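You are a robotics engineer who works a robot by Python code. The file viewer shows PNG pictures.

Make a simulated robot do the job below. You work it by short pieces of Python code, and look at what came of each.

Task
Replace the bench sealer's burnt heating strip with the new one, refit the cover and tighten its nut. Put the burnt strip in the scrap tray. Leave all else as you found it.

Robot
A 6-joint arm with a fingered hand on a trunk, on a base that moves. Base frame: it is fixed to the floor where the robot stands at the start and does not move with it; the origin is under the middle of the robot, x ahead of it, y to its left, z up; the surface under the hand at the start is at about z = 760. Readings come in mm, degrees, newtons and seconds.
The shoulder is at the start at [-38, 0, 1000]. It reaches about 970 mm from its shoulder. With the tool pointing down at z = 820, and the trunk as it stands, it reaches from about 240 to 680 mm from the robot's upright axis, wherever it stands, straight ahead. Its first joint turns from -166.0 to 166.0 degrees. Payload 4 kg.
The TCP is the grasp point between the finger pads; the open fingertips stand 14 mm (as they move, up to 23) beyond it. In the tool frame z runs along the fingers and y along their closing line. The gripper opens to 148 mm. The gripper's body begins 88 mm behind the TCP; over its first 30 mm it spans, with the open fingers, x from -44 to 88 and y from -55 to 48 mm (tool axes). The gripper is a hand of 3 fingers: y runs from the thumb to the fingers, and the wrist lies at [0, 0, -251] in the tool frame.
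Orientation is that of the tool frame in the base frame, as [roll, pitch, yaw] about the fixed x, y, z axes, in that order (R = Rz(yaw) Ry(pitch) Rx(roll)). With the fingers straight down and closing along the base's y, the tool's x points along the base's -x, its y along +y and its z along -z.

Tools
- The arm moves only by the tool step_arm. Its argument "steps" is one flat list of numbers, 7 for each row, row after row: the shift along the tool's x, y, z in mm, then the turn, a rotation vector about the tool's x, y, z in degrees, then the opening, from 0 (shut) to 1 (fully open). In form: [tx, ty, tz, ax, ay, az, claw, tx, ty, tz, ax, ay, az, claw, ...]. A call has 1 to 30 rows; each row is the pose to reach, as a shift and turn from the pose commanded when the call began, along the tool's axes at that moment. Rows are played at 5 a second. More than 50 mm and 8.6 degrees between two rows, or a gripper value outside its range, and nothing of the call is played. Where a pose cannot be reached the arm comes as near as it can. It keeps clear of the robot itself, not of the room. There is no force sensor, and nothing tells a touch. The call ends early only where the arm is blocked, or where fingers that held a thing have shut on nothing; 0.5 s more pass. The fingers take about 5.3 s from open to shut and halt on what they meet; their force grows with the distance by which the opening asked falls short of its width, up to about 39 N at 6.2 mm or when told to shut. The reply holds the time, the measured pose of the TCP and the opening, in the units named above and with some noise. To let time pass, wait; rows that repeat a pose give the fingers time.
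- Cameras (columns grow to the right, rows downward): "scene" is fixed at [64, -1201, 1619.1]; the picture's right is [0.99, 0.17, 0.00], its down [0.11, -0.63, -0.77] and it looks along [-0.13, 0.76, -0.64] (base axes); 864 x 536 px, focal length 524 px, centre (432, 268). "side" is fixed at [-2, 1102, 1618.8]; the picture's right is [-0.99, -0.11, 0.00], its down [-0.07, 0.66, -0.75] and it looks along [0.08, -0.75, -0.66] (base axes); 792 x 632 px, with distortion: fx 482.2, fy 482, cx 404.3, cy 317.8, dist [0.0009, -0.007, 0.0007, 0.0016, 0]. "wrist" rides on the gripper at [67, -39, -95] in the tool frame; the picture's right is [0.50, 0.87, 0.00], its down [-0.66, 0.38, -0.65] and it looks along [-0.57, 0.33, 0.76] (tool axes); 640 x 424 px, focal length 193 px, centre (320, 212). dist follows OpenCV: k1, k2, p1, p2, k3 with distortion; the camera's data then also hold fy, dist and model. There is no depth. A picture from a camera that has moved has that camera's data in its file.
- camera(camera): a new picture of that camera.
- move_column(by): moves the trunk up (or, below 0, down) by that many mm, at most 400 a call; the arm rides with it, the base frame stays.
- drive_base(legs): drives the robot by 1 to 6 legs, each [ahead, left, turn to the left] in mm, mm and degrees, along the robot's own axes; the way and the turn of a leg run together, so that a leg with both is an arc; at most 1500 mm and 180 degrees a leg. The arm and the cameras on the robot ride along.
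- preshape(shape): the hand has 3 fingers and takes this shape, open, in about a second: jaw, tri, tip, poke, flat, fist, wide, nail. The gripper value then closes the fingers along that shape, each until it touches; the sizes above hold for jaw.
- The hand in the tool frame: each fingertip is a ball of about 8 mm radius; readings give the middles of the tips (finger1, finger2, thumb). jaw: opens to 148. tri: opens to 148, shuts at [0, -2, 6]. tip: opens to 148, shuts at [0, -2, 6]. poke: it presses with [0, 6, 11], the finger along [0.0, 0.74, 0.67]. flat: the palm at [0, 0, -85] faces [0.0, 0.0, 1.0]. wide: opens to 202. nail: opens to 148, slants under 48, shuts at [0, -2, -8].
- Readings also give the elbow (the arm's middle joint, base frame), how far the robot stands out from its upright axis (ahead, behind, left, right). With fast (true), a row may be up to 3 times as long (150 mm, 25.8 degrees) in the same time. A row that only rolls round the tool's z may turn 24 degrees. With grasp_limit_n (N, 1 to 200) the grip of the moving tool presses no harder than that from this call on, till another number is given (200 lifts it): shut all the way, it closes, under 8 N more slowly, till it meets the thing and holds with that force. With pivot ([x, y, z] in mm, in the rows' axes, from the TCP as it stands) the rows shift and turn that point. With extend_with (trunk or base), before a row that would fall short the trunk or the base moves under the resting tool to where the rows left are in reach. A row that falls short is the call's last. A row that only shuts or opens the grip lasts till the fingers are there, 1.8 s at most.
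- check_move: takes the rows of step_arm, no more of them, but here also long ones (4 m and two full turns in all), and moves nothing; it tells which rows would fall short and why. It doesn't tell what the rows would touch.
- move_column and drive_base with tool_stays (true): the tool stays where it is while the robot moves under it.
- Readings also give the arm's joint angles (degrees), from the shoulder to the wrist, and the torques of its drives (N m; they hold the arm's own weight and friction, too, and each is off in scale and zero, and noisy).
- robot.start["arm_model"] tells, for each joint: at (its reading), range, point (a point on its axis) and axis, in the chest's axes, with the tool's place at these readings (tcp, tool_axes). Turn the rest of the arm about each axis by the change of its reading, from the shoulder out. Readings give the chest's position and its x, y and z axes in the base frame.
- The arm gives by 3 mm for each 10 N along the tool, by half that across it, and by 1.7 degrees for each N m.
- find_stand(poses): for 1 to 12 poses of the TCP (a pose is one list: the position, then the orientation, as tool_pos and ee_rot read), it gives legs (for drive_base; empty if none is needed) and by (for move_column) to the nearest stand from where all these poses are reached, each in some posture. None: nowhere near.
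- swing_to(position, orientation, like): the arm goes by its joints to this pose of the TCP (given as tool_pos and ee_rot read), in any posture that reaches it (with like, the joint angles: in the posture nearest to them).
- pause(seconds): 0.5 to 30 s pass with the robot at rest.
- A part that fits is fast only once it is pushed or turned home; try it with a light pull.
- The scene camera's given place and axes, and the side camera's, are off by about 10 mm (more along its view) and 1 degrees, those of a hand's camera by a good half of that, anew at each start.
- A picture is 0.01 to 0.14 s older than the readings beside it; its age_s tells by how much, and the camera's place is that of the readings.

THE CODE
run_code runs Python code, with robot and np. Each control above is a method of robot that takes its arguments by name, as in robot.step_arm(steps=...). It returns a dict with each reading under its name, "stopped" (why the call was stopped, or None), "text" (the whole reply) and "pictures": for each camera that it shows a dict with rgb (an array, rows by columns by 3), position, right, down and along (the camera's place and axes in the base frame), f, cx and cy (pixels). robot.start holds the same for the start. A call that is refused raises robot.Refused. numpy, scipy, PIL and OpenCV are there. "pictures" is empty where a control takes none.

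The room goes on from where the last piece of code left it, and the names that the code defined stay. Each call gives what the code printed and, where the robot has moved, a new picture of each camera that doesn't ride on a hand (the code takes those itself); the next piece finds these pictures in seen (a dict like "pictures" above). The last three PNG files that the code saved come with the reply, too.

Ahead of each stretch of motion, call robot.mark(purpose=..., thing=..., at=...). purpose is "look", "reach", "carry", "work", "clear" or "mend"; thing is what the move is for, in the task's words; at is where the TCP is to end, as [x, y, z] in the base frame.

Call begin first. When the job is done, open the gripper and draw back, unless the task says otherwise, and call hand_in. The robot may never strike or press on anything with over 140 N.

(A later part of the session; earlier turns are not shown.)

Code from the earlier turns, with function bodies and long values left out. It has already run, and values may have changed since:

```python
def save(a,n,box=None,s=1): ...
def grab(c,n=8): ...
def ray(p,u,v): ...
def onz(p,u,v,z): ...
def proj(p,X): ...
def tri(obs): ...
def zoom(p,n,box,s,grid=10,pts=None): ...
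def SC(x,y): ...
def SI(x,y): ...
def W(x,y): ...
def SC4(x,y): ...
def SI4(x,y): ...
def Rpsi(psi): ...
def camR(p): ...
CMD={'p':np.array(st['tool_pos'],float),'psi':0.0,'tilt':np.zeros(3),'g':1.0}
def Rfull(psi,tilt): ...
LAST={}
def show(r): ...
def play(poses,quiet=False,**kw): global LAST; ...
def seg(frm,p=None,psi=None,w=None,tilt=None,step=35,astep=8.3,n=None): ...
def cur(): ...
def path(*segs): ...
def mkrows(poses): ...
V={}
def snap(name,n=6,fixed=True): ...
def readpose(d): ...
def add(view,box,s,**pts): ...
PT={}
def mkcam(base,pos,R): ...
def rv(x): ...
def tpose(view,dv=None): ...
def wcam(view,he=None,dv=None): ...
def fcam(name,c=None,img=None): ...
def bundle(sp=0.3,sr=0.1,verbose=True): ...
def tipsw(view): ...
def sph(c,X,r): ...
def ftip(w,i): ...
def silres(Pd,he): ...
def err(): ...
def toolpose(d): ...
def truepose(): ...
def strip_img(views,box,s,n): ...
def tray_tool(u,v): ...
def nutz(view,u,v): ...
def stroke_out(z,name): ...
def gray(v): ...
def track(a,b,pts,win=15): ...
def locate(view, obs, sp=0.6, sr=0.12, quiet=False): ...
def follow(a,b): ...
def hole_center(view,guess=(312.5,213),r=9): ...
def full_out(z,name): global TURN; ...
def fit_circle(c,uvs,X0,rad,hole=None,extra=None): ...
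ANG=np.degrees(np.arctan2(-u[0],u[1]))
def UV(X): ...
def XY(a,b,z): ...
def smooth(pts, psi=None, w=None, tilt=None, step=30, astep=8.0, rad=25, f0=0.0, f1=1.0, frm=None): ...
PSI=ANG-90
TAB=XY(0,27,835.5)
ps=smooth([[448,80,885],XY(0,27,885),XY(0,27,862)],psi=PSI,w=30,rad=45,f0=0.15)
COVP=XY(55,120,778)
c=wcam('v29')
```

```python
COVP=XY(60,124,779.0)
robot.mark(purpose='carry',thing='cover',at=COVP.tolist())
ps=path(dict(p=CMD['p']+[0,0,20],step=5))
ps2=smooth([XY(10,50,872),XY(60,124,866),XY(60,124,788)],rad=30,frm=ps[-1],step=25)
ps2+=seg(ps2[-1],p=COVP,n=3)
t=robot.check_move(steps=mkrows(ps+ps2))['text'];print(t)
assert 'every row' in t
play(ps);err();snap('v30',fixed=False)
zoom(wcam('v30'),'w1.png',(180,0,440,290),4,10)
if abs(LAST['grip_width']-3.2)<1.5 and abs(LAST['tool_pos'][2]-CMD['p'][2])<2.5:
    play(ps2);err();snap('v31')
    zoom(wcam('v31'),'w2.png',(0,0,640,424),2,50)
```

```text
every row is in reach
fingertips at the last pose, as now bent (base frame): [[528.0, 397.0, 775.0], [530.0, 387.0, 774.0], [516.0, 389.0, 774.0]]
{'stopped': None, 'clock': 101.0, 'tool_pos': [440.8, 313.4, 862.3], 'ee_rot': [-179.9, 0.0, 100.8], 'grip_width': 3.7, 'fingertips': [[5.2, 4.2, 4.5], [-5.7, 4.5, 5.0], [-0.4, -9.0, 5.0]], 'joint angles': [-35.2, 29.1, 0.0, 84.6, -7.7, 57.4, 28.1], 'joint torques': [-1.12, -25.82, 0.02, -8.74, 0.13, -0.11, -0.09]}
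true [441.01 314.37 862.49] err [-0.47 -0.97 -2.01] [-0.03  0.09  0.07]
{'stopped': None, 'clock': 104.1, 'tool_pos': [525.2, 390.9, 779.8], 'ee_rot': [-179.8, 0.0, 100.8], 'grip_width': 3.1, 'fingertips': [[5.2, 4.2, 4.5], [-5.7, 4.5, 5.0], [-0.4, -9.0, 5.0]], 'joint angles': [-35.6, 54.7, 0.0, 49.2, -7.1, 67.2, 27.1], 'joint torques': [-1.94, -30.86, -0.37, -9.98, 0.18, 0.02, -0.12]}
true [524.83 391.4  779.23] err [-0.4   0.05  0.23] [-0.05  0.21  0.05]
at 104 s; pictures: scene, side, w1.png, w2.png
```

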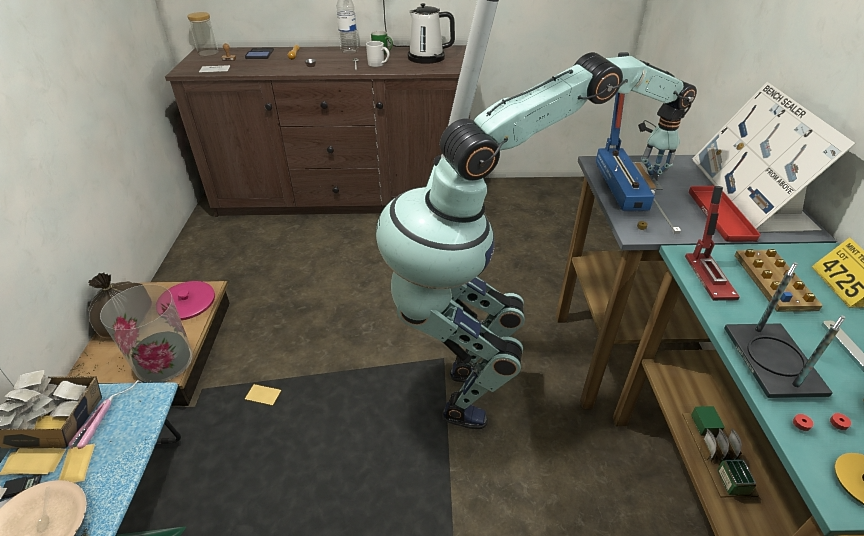

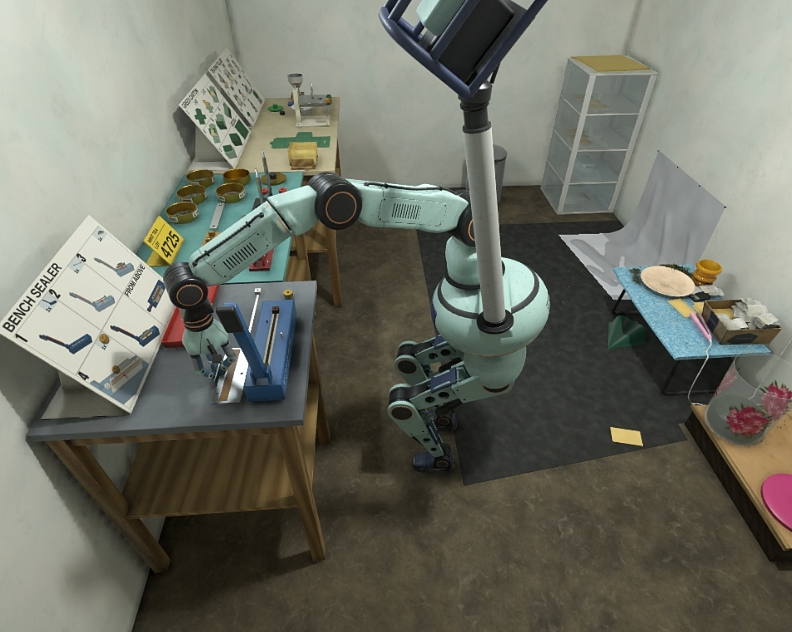

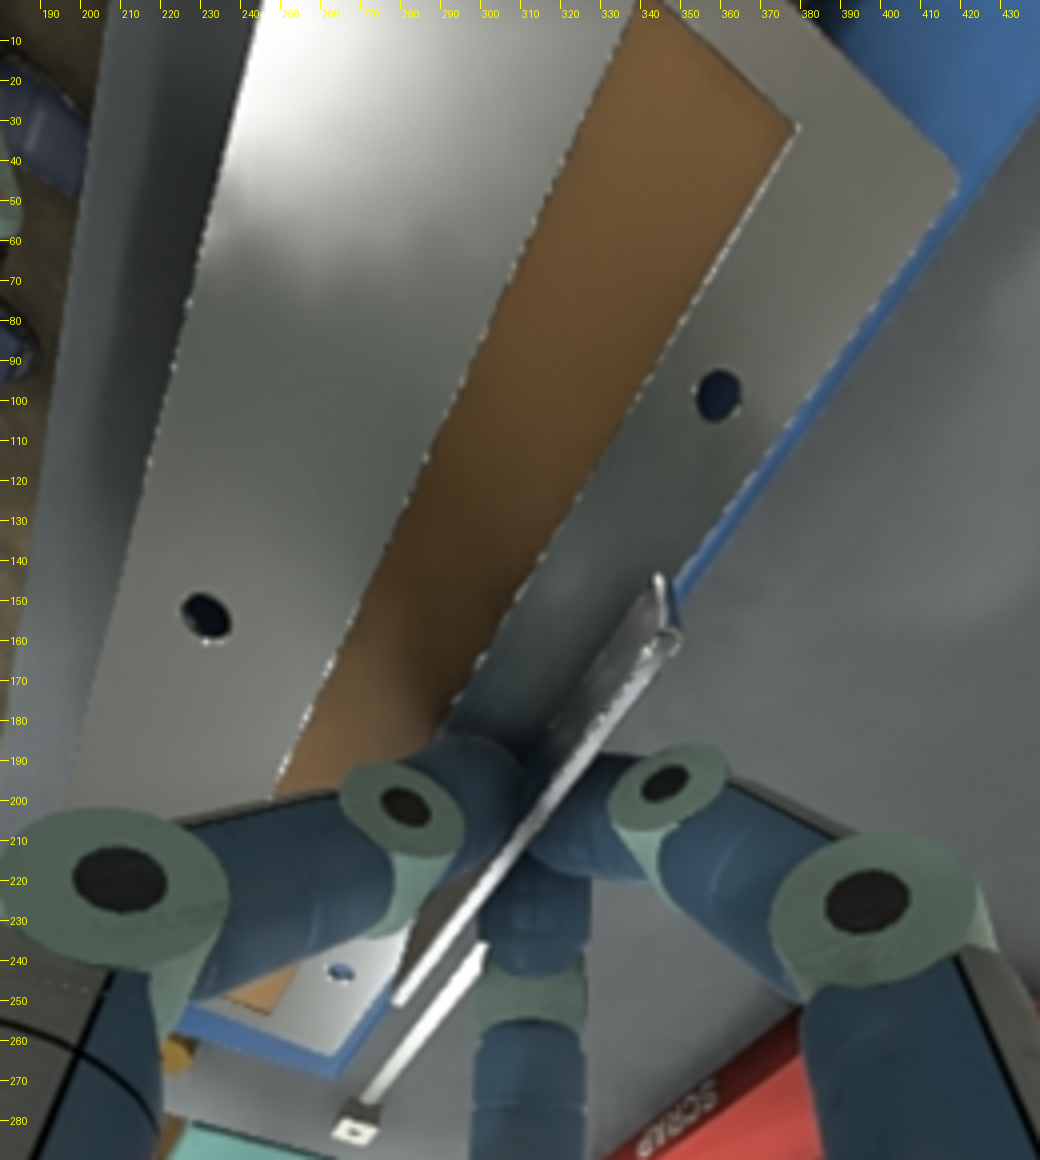

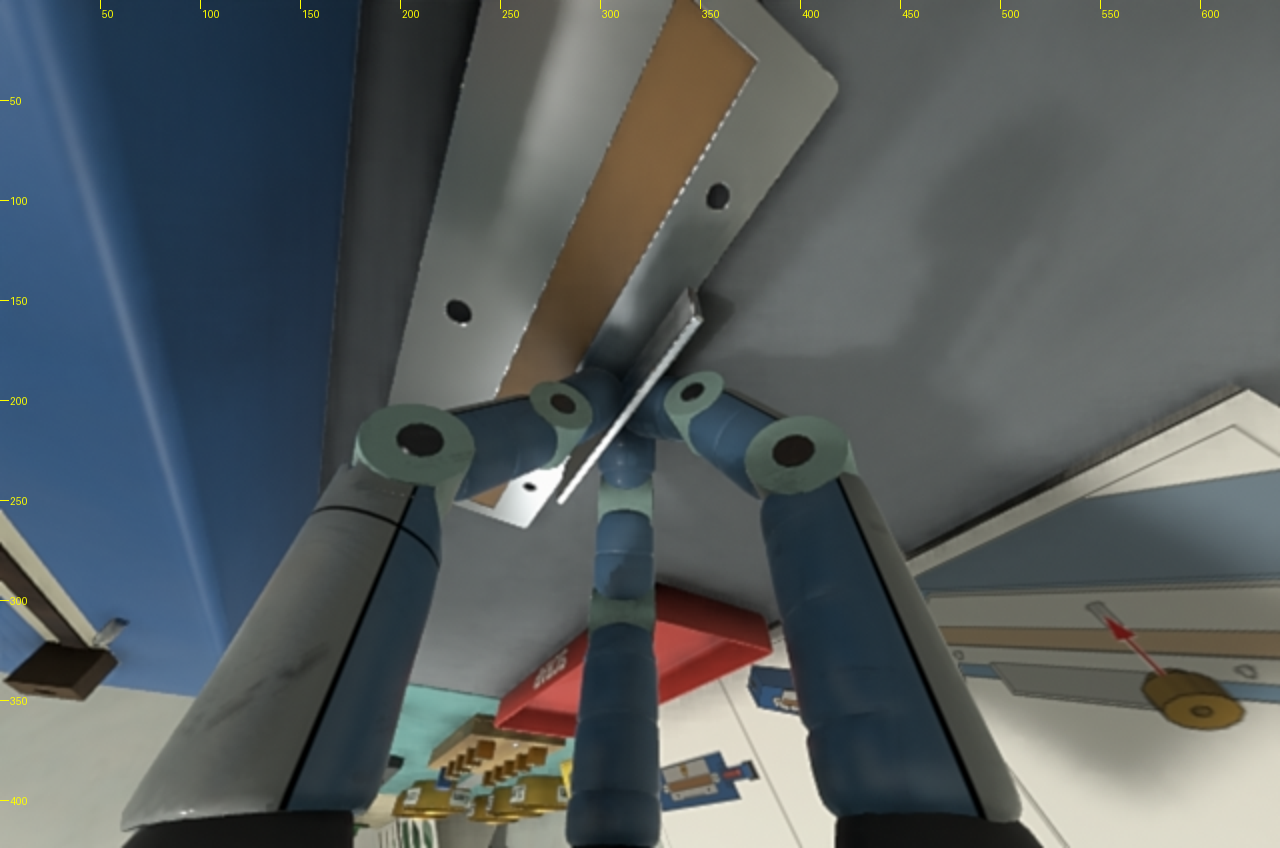

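```python
robot.mark(purpose='clear',thing='cover',at=XY(55,120,830).tolist())
play(path(dict(p=CMD['p']+[0,0,-0.7],n=1),dict(w=26,n=1),dict(p=CMD['p']+[0,0,30],n=2)),quiet=True);snap('v32',fixed=False)
robot.mark(purpose='reach',thing='burnt strip',at=XY(-15,10,885).tolist())
play(smooth([XY(60,124,880),XY(-15,15,885)],rad=50));err();snap('v33')
zoom(wcam('v24'),'w1.png',(215,240,305,295),14,10)
c=wcam('v33')
zoom(c,'w2.png',(0,0,640,424),2,50,[proj(c,PT[k]) for k in ['oldA','oldB','newA','newB']])
zoom(wcam('v31'),'w3.png',(0,250,100,360),9,10)
```

```text
{'stopped': None, 'clock': 108.4, 'tool_pos': [430.8, 297.9, 884.0], 'ee_rot': [-179.9, -0.1, 100.8], 'grip_width': 27.9, 'fingertips': [[17.8, 10.2, 5.3], [-17.7, 11.3, 5.9], [0.1, -20.4, 4.8]], 'joint angles': [-34.5, 24.9, 0.0, 87.9, -7.5, 58.1, 27.2], 'joint torques': [-1.86, -22.79, -0.15, -9.77, 0.06, -0.07, 0.0]}
true [430.8  297.77 884.01] err [-1.28  0.4  -0.99] [0.02 0.13 0.01]
at 108 s; pictures: scene, side, w1.png, w2.png, w3.png
```

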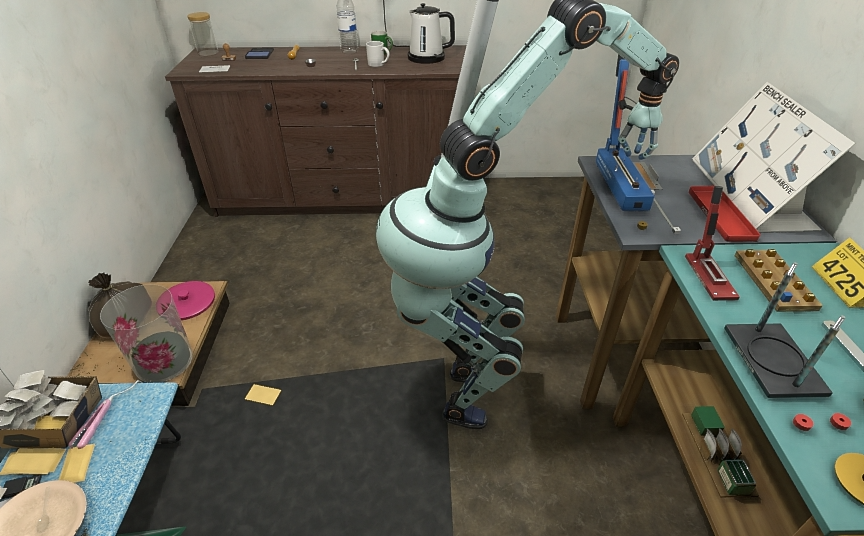

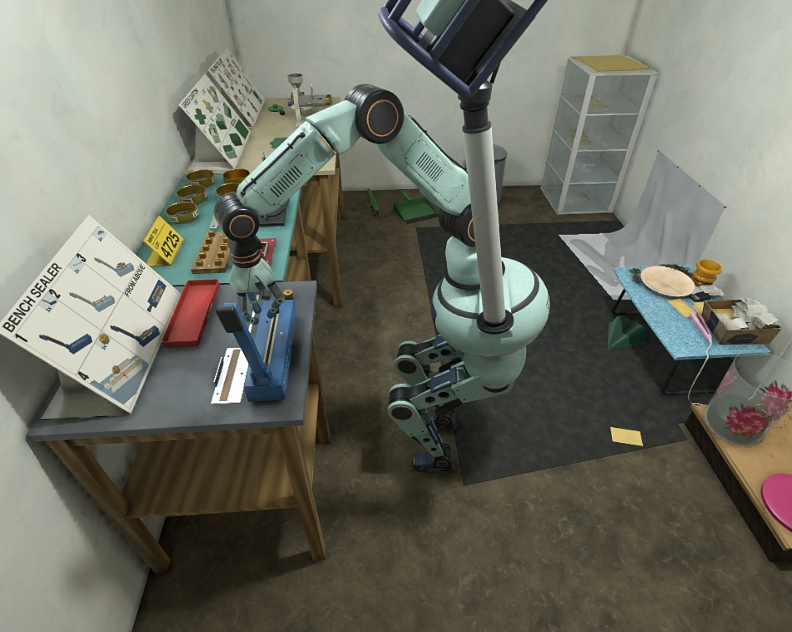

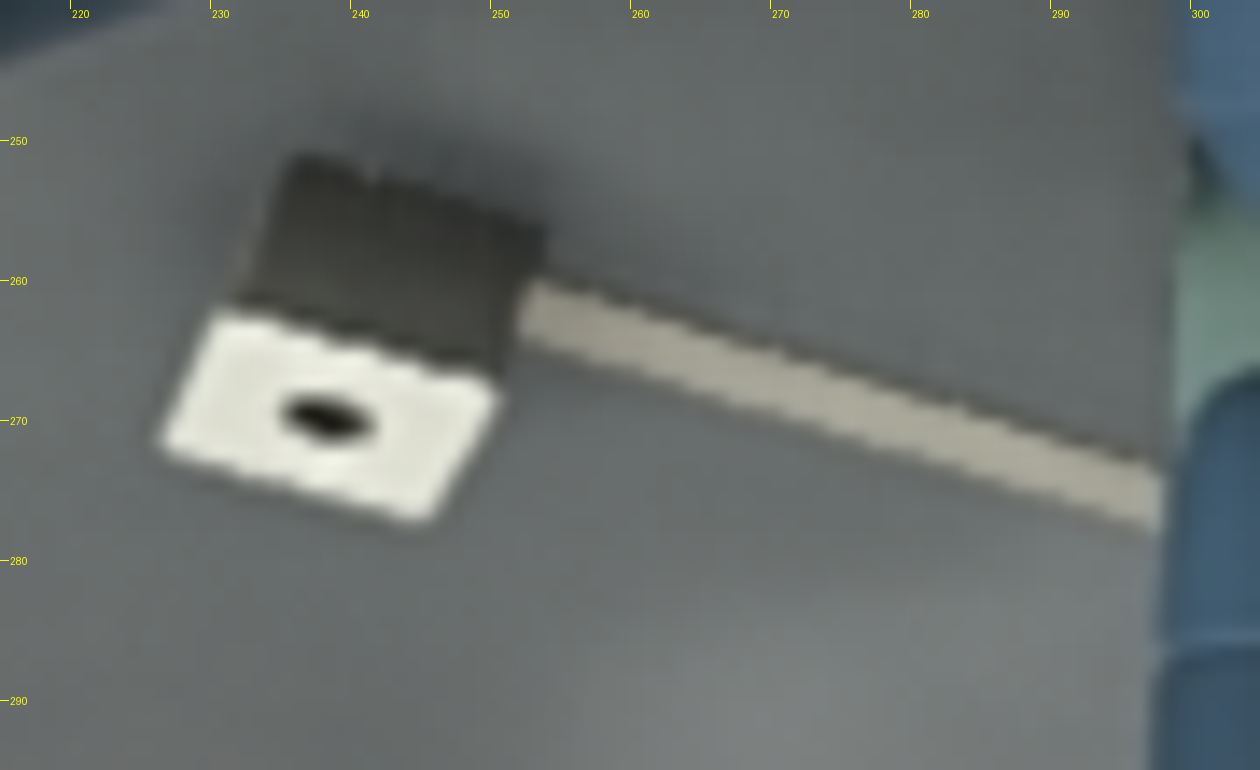

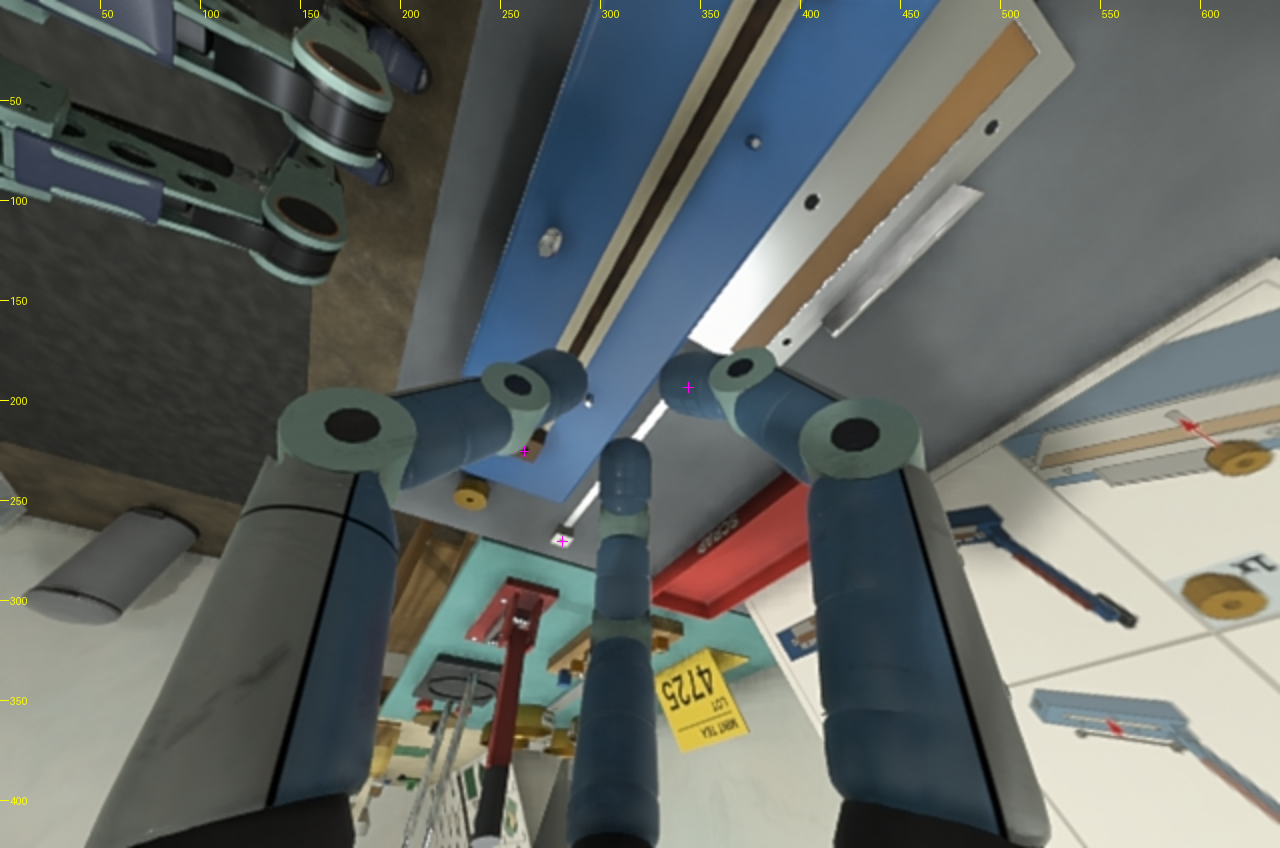

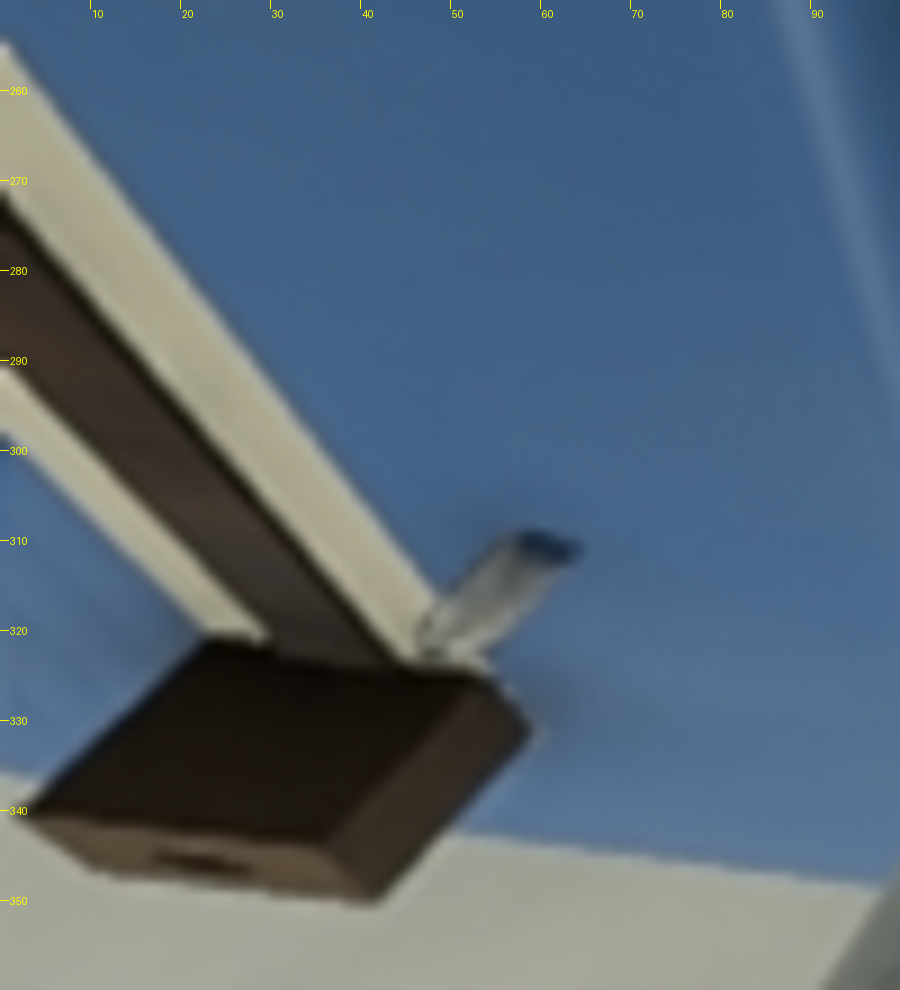

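```python
c=wcam('v4')
def Z(box,s): return lambda x,y:(box[0]+x/s,box[1]+y/s)
z4=Z((340,40),6)
top=[UV(onz(c,*z4(*q),827.7)) for q in [(906,331),(1158,265),(1074,494),(850,548)]];print(np.round(top,1))
def zat(c,uv,X):
    o,d=ray(c,*uv); t=((X-o)[:2]@d[:2])/(d[:2]@d[:2]); return UV(o+d*t)
print('block bottom',zat(c,z4(770,503),XY(*top[3])),zat(c,z4(815,303),XY(*top[0])))
c=wcam('v31');z_=Z((0,250),9)
locate('v31',[('oldA',*z_(203,862))]);c=wcam('v31')
print('pin base',zat(c,z_(548,545),PT['hA']),'top',zat(c,z_(445,648),PT['hA']))
c=wcam('v33')
for q in [(666,215),(648,210),(636,205),(627,197)]: print(UV(onz(c,q[0]/2,q[1]/2,816)))
c=wcam('v24');z_=Z((215,240),14)
locate('v24',[('newA',*z_(327,419))]);c=wcam('v24')
top=[UV(onz(c,*z_(*q),771.7)) for q in [(218,303),(503,385),(428,525),(156,446)]];print(np.round(top,1))
print(zat(c,z_(288,150),XY(*top[0])),zat(c,z_(548,222),XY(*top[1])))
zoom(wcam('v33'),'w1.png',(220,0,420,260),5,10)
```

```text
[[ -92.3    7.9  827.7]
 [-108.1    7.8  827.7]
 [-108.3   -7.8  827.7]
 [ -92.5   -7.8  827.7]]
block bottom [-92.59198402  -7.63985667 816.34622291] [-92.39813135   8.03262756 816.81688401]
v31 dv [ 0.67 -0.05 -0.4   0.05 -0.    0.08] tcp [525.5  391.34 778.83] res {'oldA': [0.1, 0.0]}
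pin base [-60.28805849  17.16444355 816.11814977] top [-60.27528234  17.13207257 822.59667686]
[ 28.0462631    4.60490503 816.        ]
[ 26.09088325  -1.83347955 816.        ]
[ 25.25841225  -6.34008301 816.        ]
[ 25.79041041 -10.32615771 816.        ]
v24 dv [ 0.05  0.03  0.1  -0.   -0.01  0.  ] tcp [447.42  79.32 774.02] res {'newA': [-0.0, 0.0]}
[[-261.7   69.4  771.7]
 [-245.4   69.2  771.7]
 [-244.8   86.5  771.7]
 [-261.3   86.1  771.7]]
[-261.34720786   69.44002526  760.89736689] [-245.75031358   69.25936636  760.32190081]
at 108 s; pictures: w1.png
```

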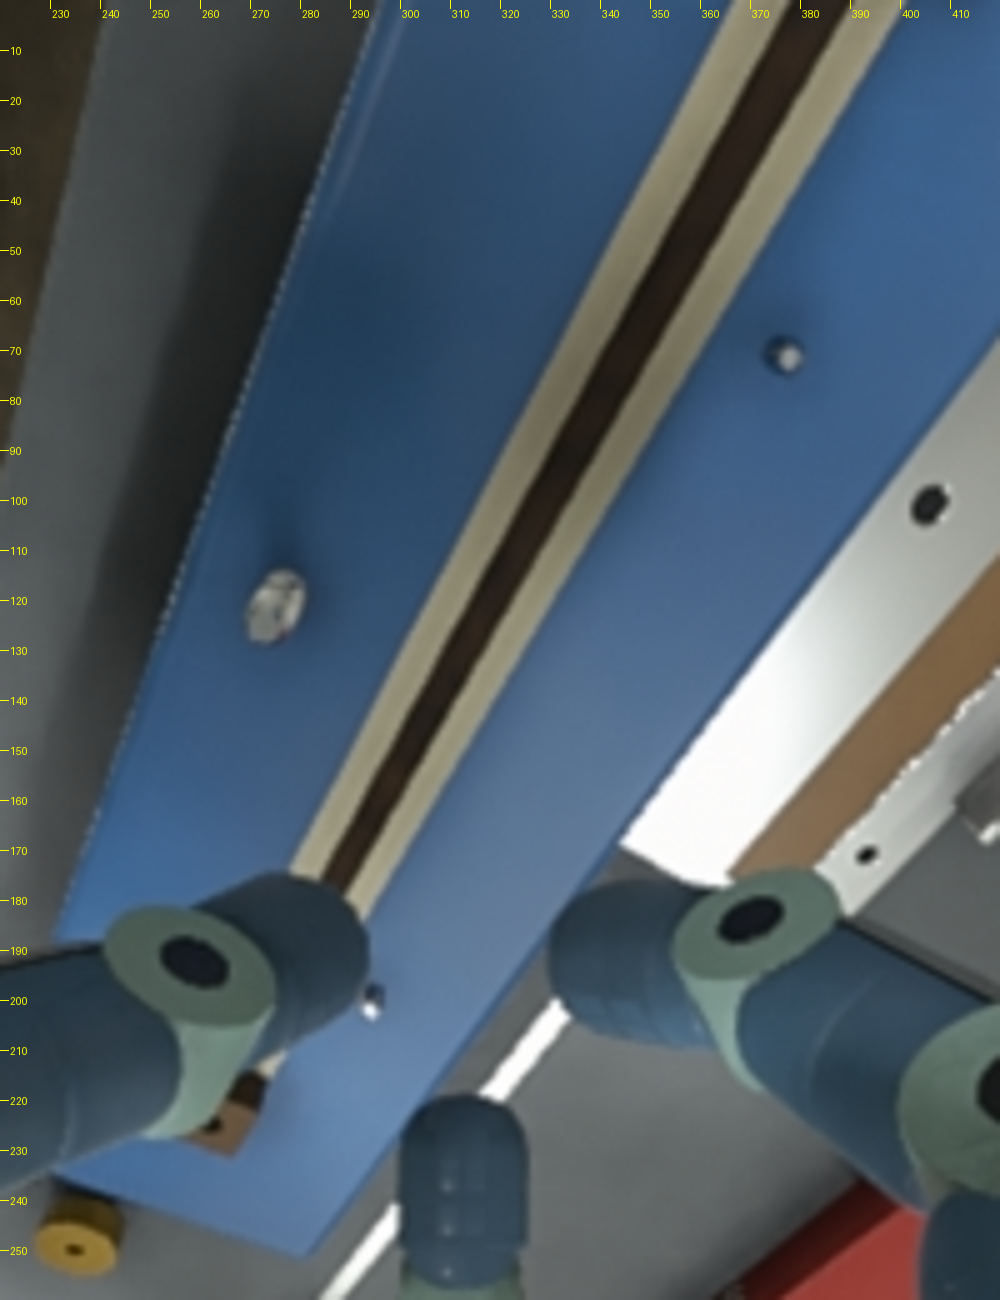

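```python
GA=XY(-98.3,0,828.0)
robot.mark(purpose='reach',thing='burnt strip',at=GA.tolist())
play(smooth([XY(-98.3,0,875),XY(-98.3,0,848)],psi=ANG,w=30,rad=25));err();snap('v34')
c=wcam('v34')
zoom(c,'w2.png',(0,0,640,424),2,50,[proj(c,PT[k]) for k in ['oldA','oldB','newA','newB','bnm','bnp','bfm','bfp']])
zoom(c,'w1.png',(230,130,430,330),6,10,[proj(c,PT[k]) for k in ['oldA','oldB','newA','newB','bnm','bnp','bfm','bfp']])
```

```text
{'stopped': None, 'clock': 111.2, 'tool_pos': [431.9, 212.1, 847.1], 'ee_rot': [179.8, -0.2, -168.9], 'grip_width': 31.5, 'fingertips': [[18.9, 11.5, 5.2], [-19.6, 12.3, 6.9], [-0.3, -22.2, 5.2]], 'joint angles': [-25.5, 21.8, 0.0, 99.2, -6.1, 49.0, -72.0], 'joint torques': [-0.55, -22.66, -0.14, -8.5, 0.01, -0.06, 0.0]}
true [432.07 211.78 847.58] err [-0.77 -0.96 -0.42] [0.12 0.27 0.35]
at 111 s; pictures: scene, side, w2.png, w1.png
```

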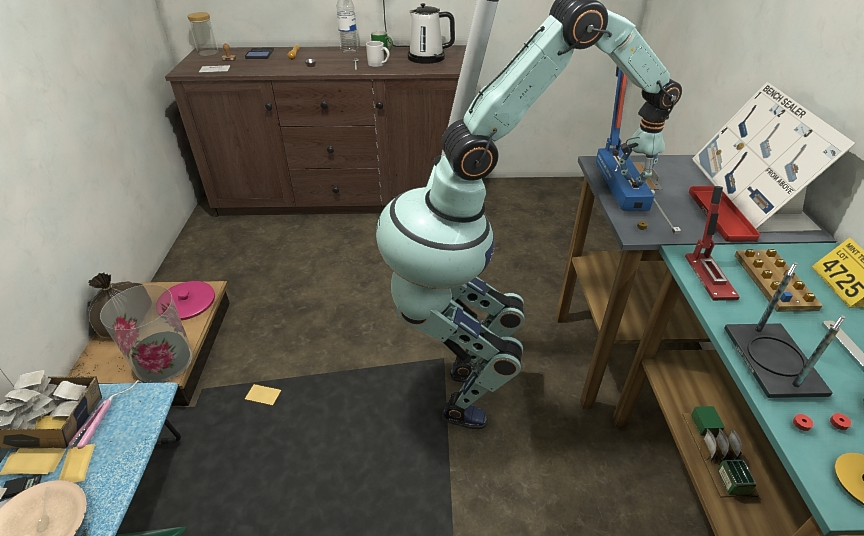

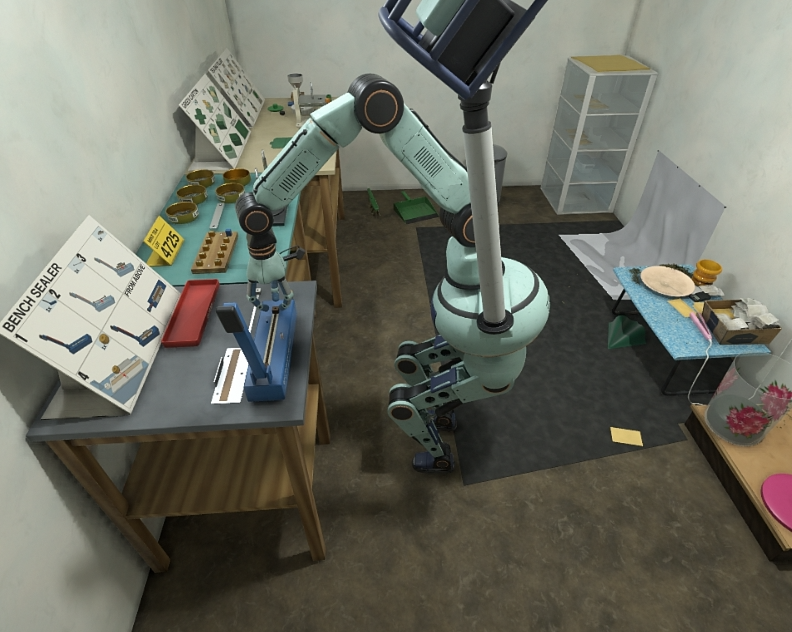

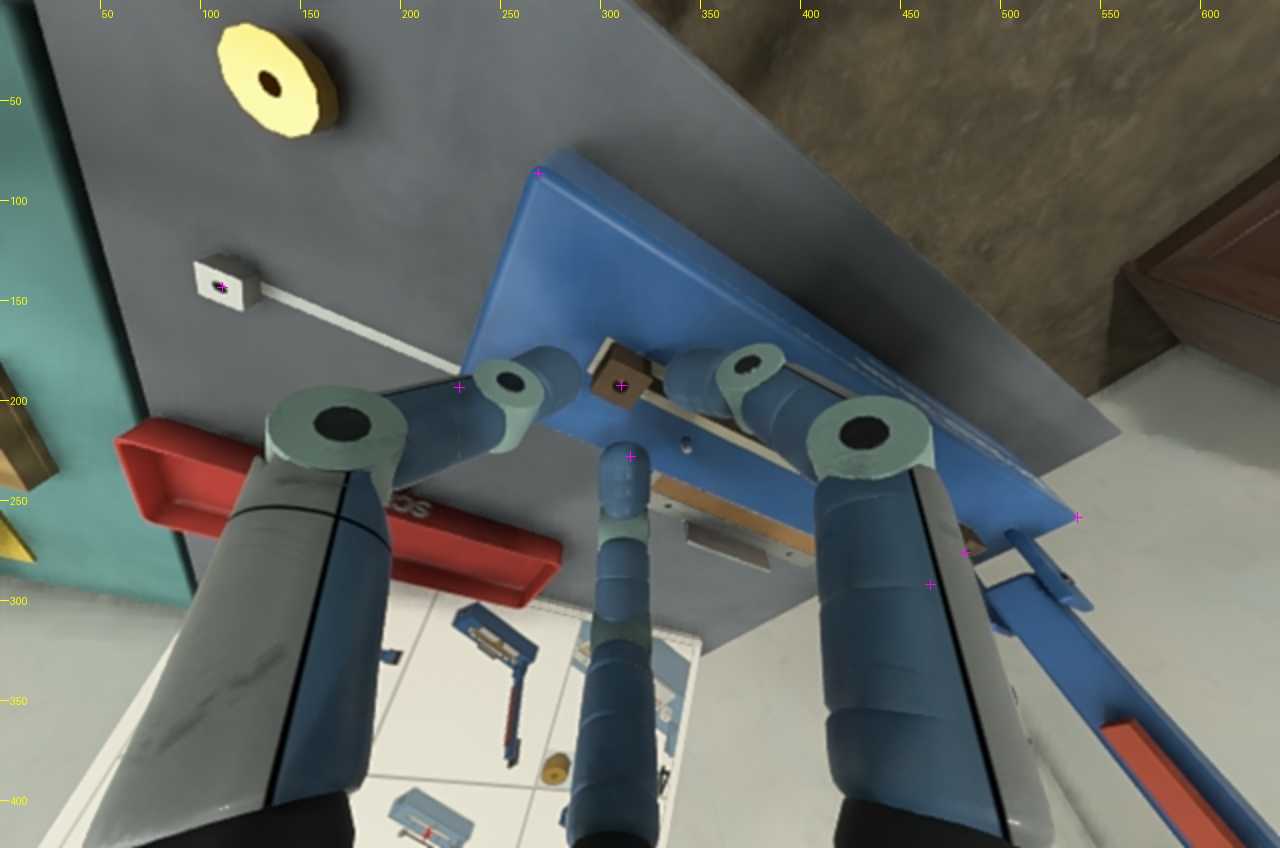

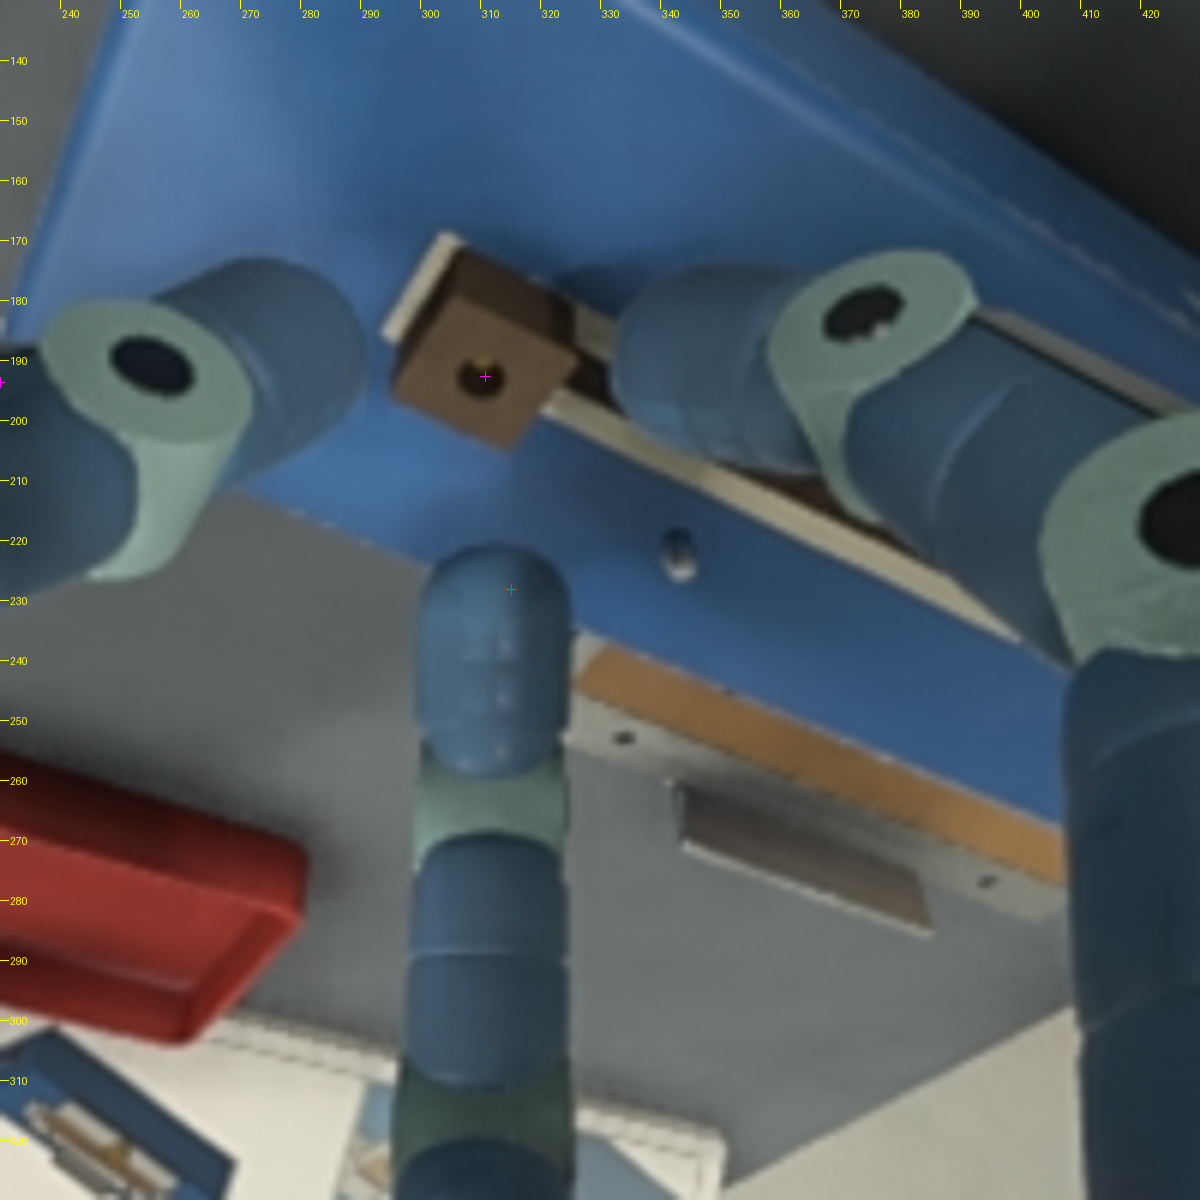

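```python
play(path(dict(p=GA+[0.6,0.6,4],step=8),dict(p=GA+[0.6,0.6,0],n=2)));err();snap('v35',fixed=False)
c=wcam('v35')
zoom(c,'w1.png',(230,130,530,330),4,10,[proj(c,PT[k]) for k in ['oldA','oldB','newA','newB','bnm','bnp','bfm','bfp']])
```

```text
{'stopped': None, 'clock': 112.7, 'tool_pos': [432.7, 211.4, 830.6], 'ee_rot': [179.9, 0.0, -169.1], 'grip_width': 31.1, 'fingertips': [[17.3, 10.4, 3.7], [-17.8, 10.2, 4.6], [-0.7, -21.6, 5.4]], 'joint angles': [-25.4, 23.5, 0.0, 99.7, -6.5, 46.7, -71.4], 'joint torques': [-1.28, -18.32, 0.2, -6.22, 0.49, -0.13, -0.02]}
true [432.64 211.54 830.07] err [-0.8  -1.8   2.07] [0.12 0.05 0.11]
at 113 s; pictures: scene, side, w1.png
```

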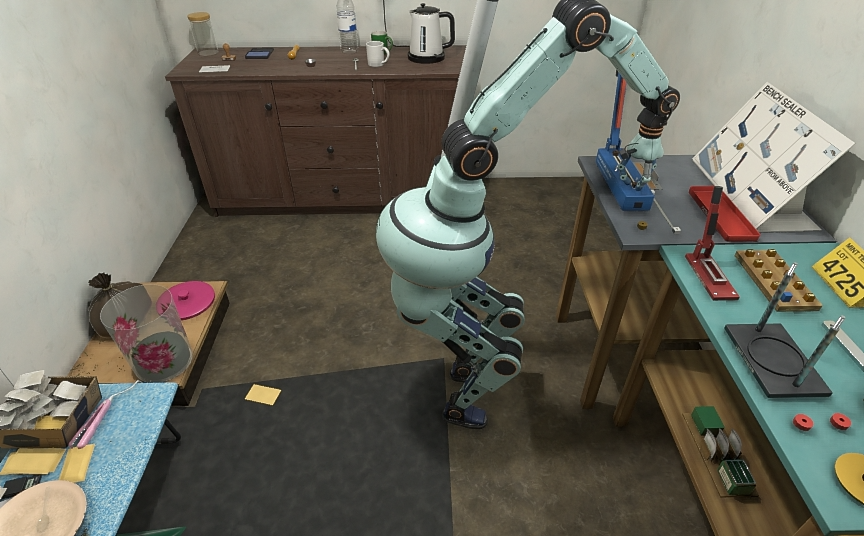

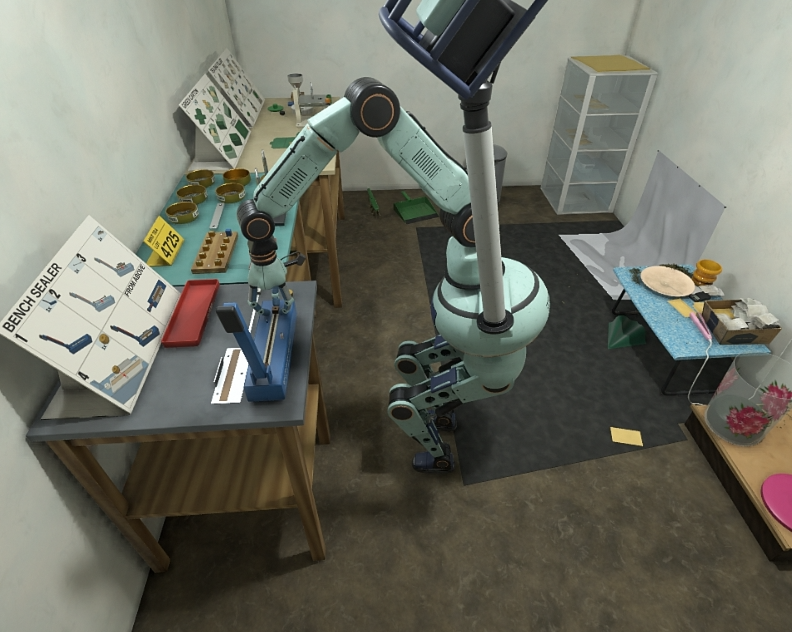

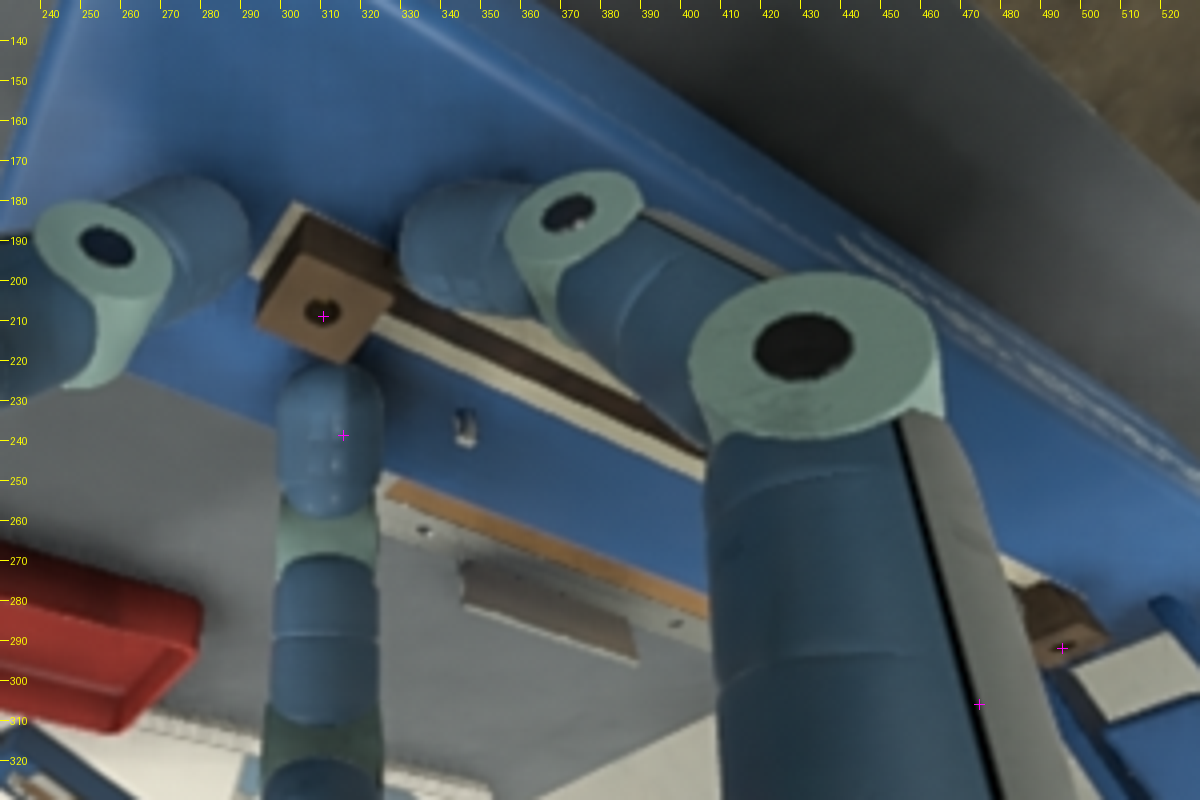

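```python
play(path(dict(p=CMD['p']+[0,0.8,2.3],n=1),dict(w=0,n=1),dict(n=1)),grasp_limit_n=10);err();snap('v36',fixed=False)
c=wcam('v36')
zoom(c,'w1.png',(230,130,530,330),4,10,[proj(c,PT[k]) for k in ['oldA','oldB','newA','newB','bnm','bnp','bfm','bfp']])
zoom(c,'w2.png',(270,170,360,250),10,10)
```

```text
{'stopped': None, 'clock': 113.8, 'tool_pos': [433.4, 213.7, 828.1], 'ee_rot': [179.8, -0.1, -169.2], 'grip_width': 23.3, 'fingertips': [[12.6, 6.7, 4.5], [-12.9, 6.6, 4.4], [0.2, -16.9, 3.9]], 'joint angles': [-25.5, 23.5, 0.0, 99.7, -6.3, 46.8, -71.4], 'joint torques': [-1.04, -22.29, 0.19, -7.79, 0.07, -0.12, -0.09]}
true [432.83 213.33 828.55] err [-0.61 -0.81 -1.75] [0.13 0.15 0.09]
at 114 s; pictures: scene, side, w1.png, w2.png
```

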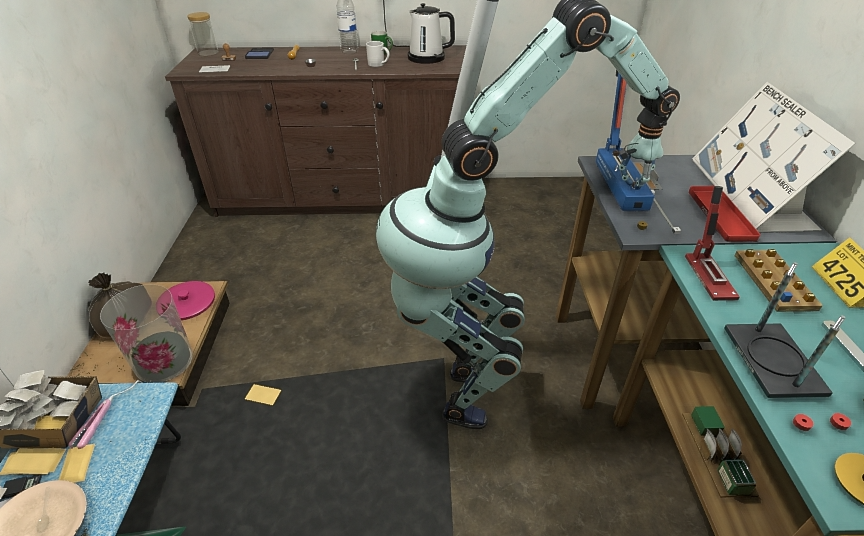

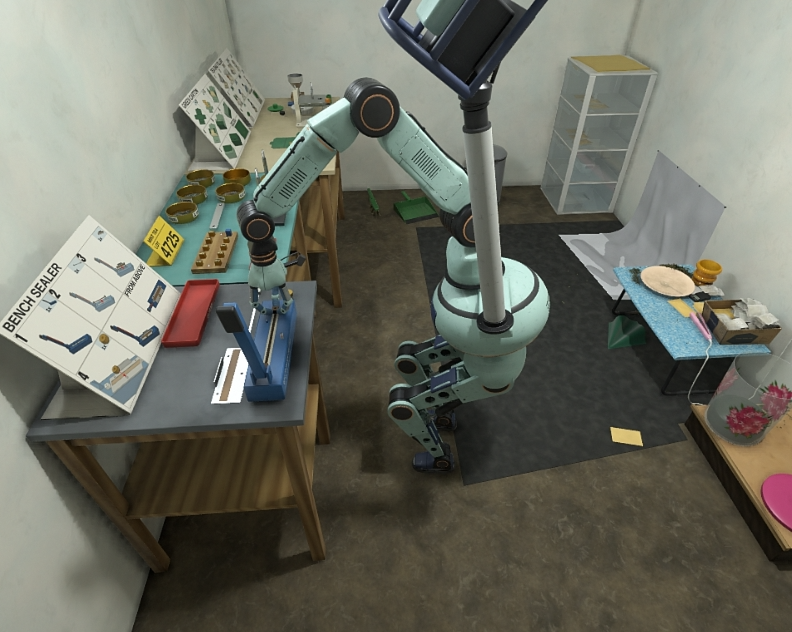

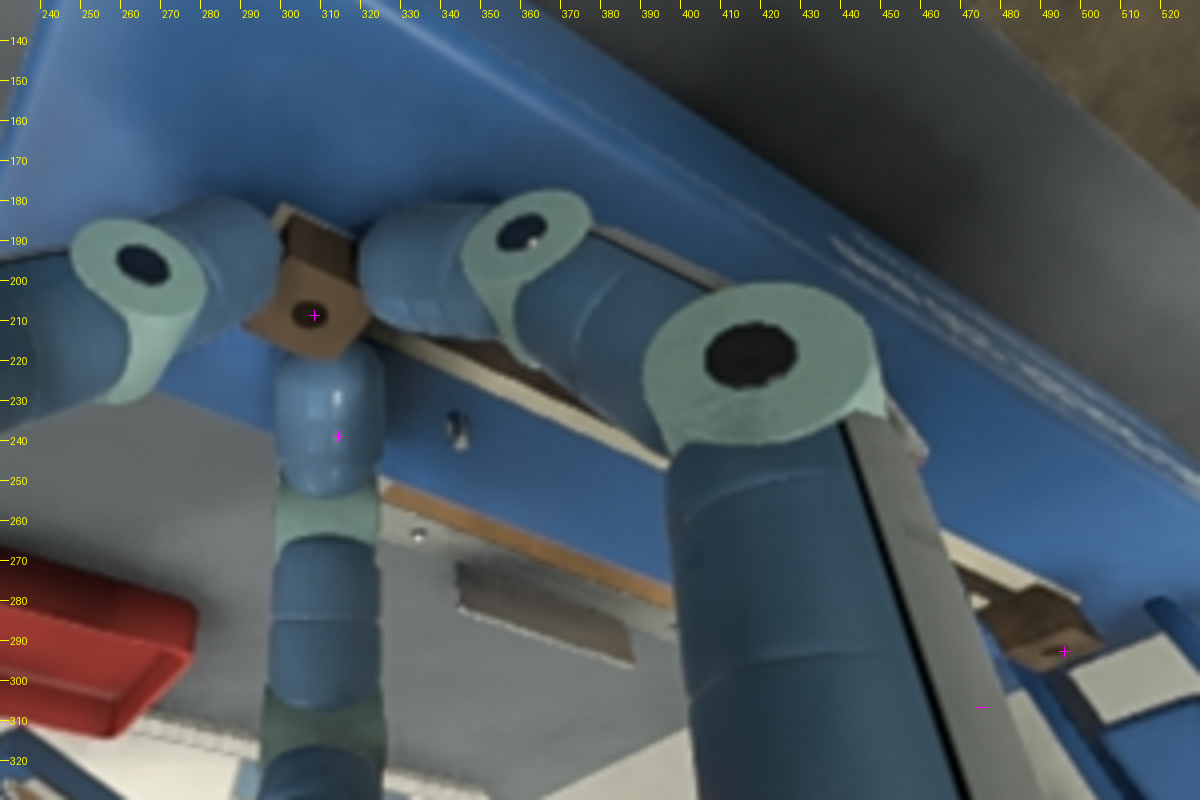

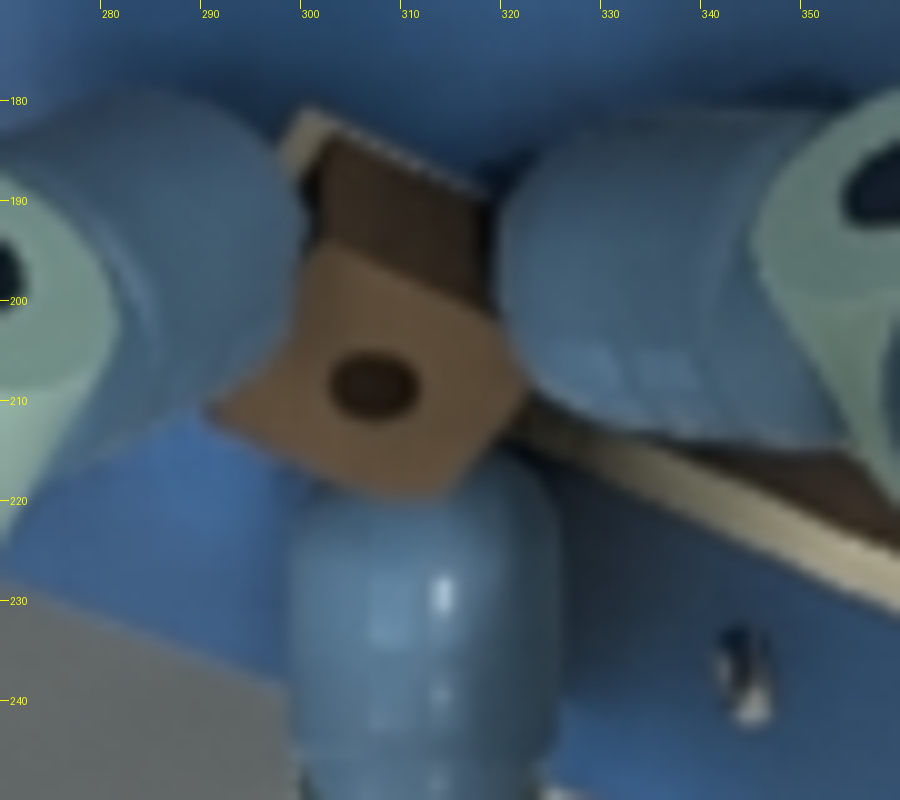

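```python
robot.mark(purpose='carry',thing='burnt strip',at=XY(-220,225,790).tolist())
play(path(dict(p=CMD['p']+[0,0,18],step=3)));err();snap('v37')
c=wcam('v37')
zoom(c,'w1.png',(230,130,530,330),4,10,[proj(c,PT[k]) for k in ['oldA','oldB','newA','newB','bnm','bnp','bfm','bfp']])
zoom(V['v37']['scene'],'sc.png',(590,135,660,205),12)
zoom(V['v37']['side'],'si.png',(235,280,315,385),9)
```

```text
{'stopped': None, 'clock': 115.3, 'tool_pos': [432.2, 211.9, 848.7], 'ee_rot': [179.8, -0.1, -169.2], 'grip_width': 23.0, 'fingertips': [[12.2, 6.6, 3.6], [-12.9, 6.6, 4.4], [0.2, -16.9, 3.9]], 'joint angles': [-25.6, 21.9, 0.0, 98.8, -6.1, 49.3, -71.6], 'joint torques': [-0.58, -22.12, -0.04, -8.88, 0.1, -0.05, -0.03]}
true [432.59 212.4  848.04] err [-0.84 -1.73 -0.26] [0.17 0.19 0.06]
at 115 s; pictures: scene, side, w1.png, sc.png, si.png
```

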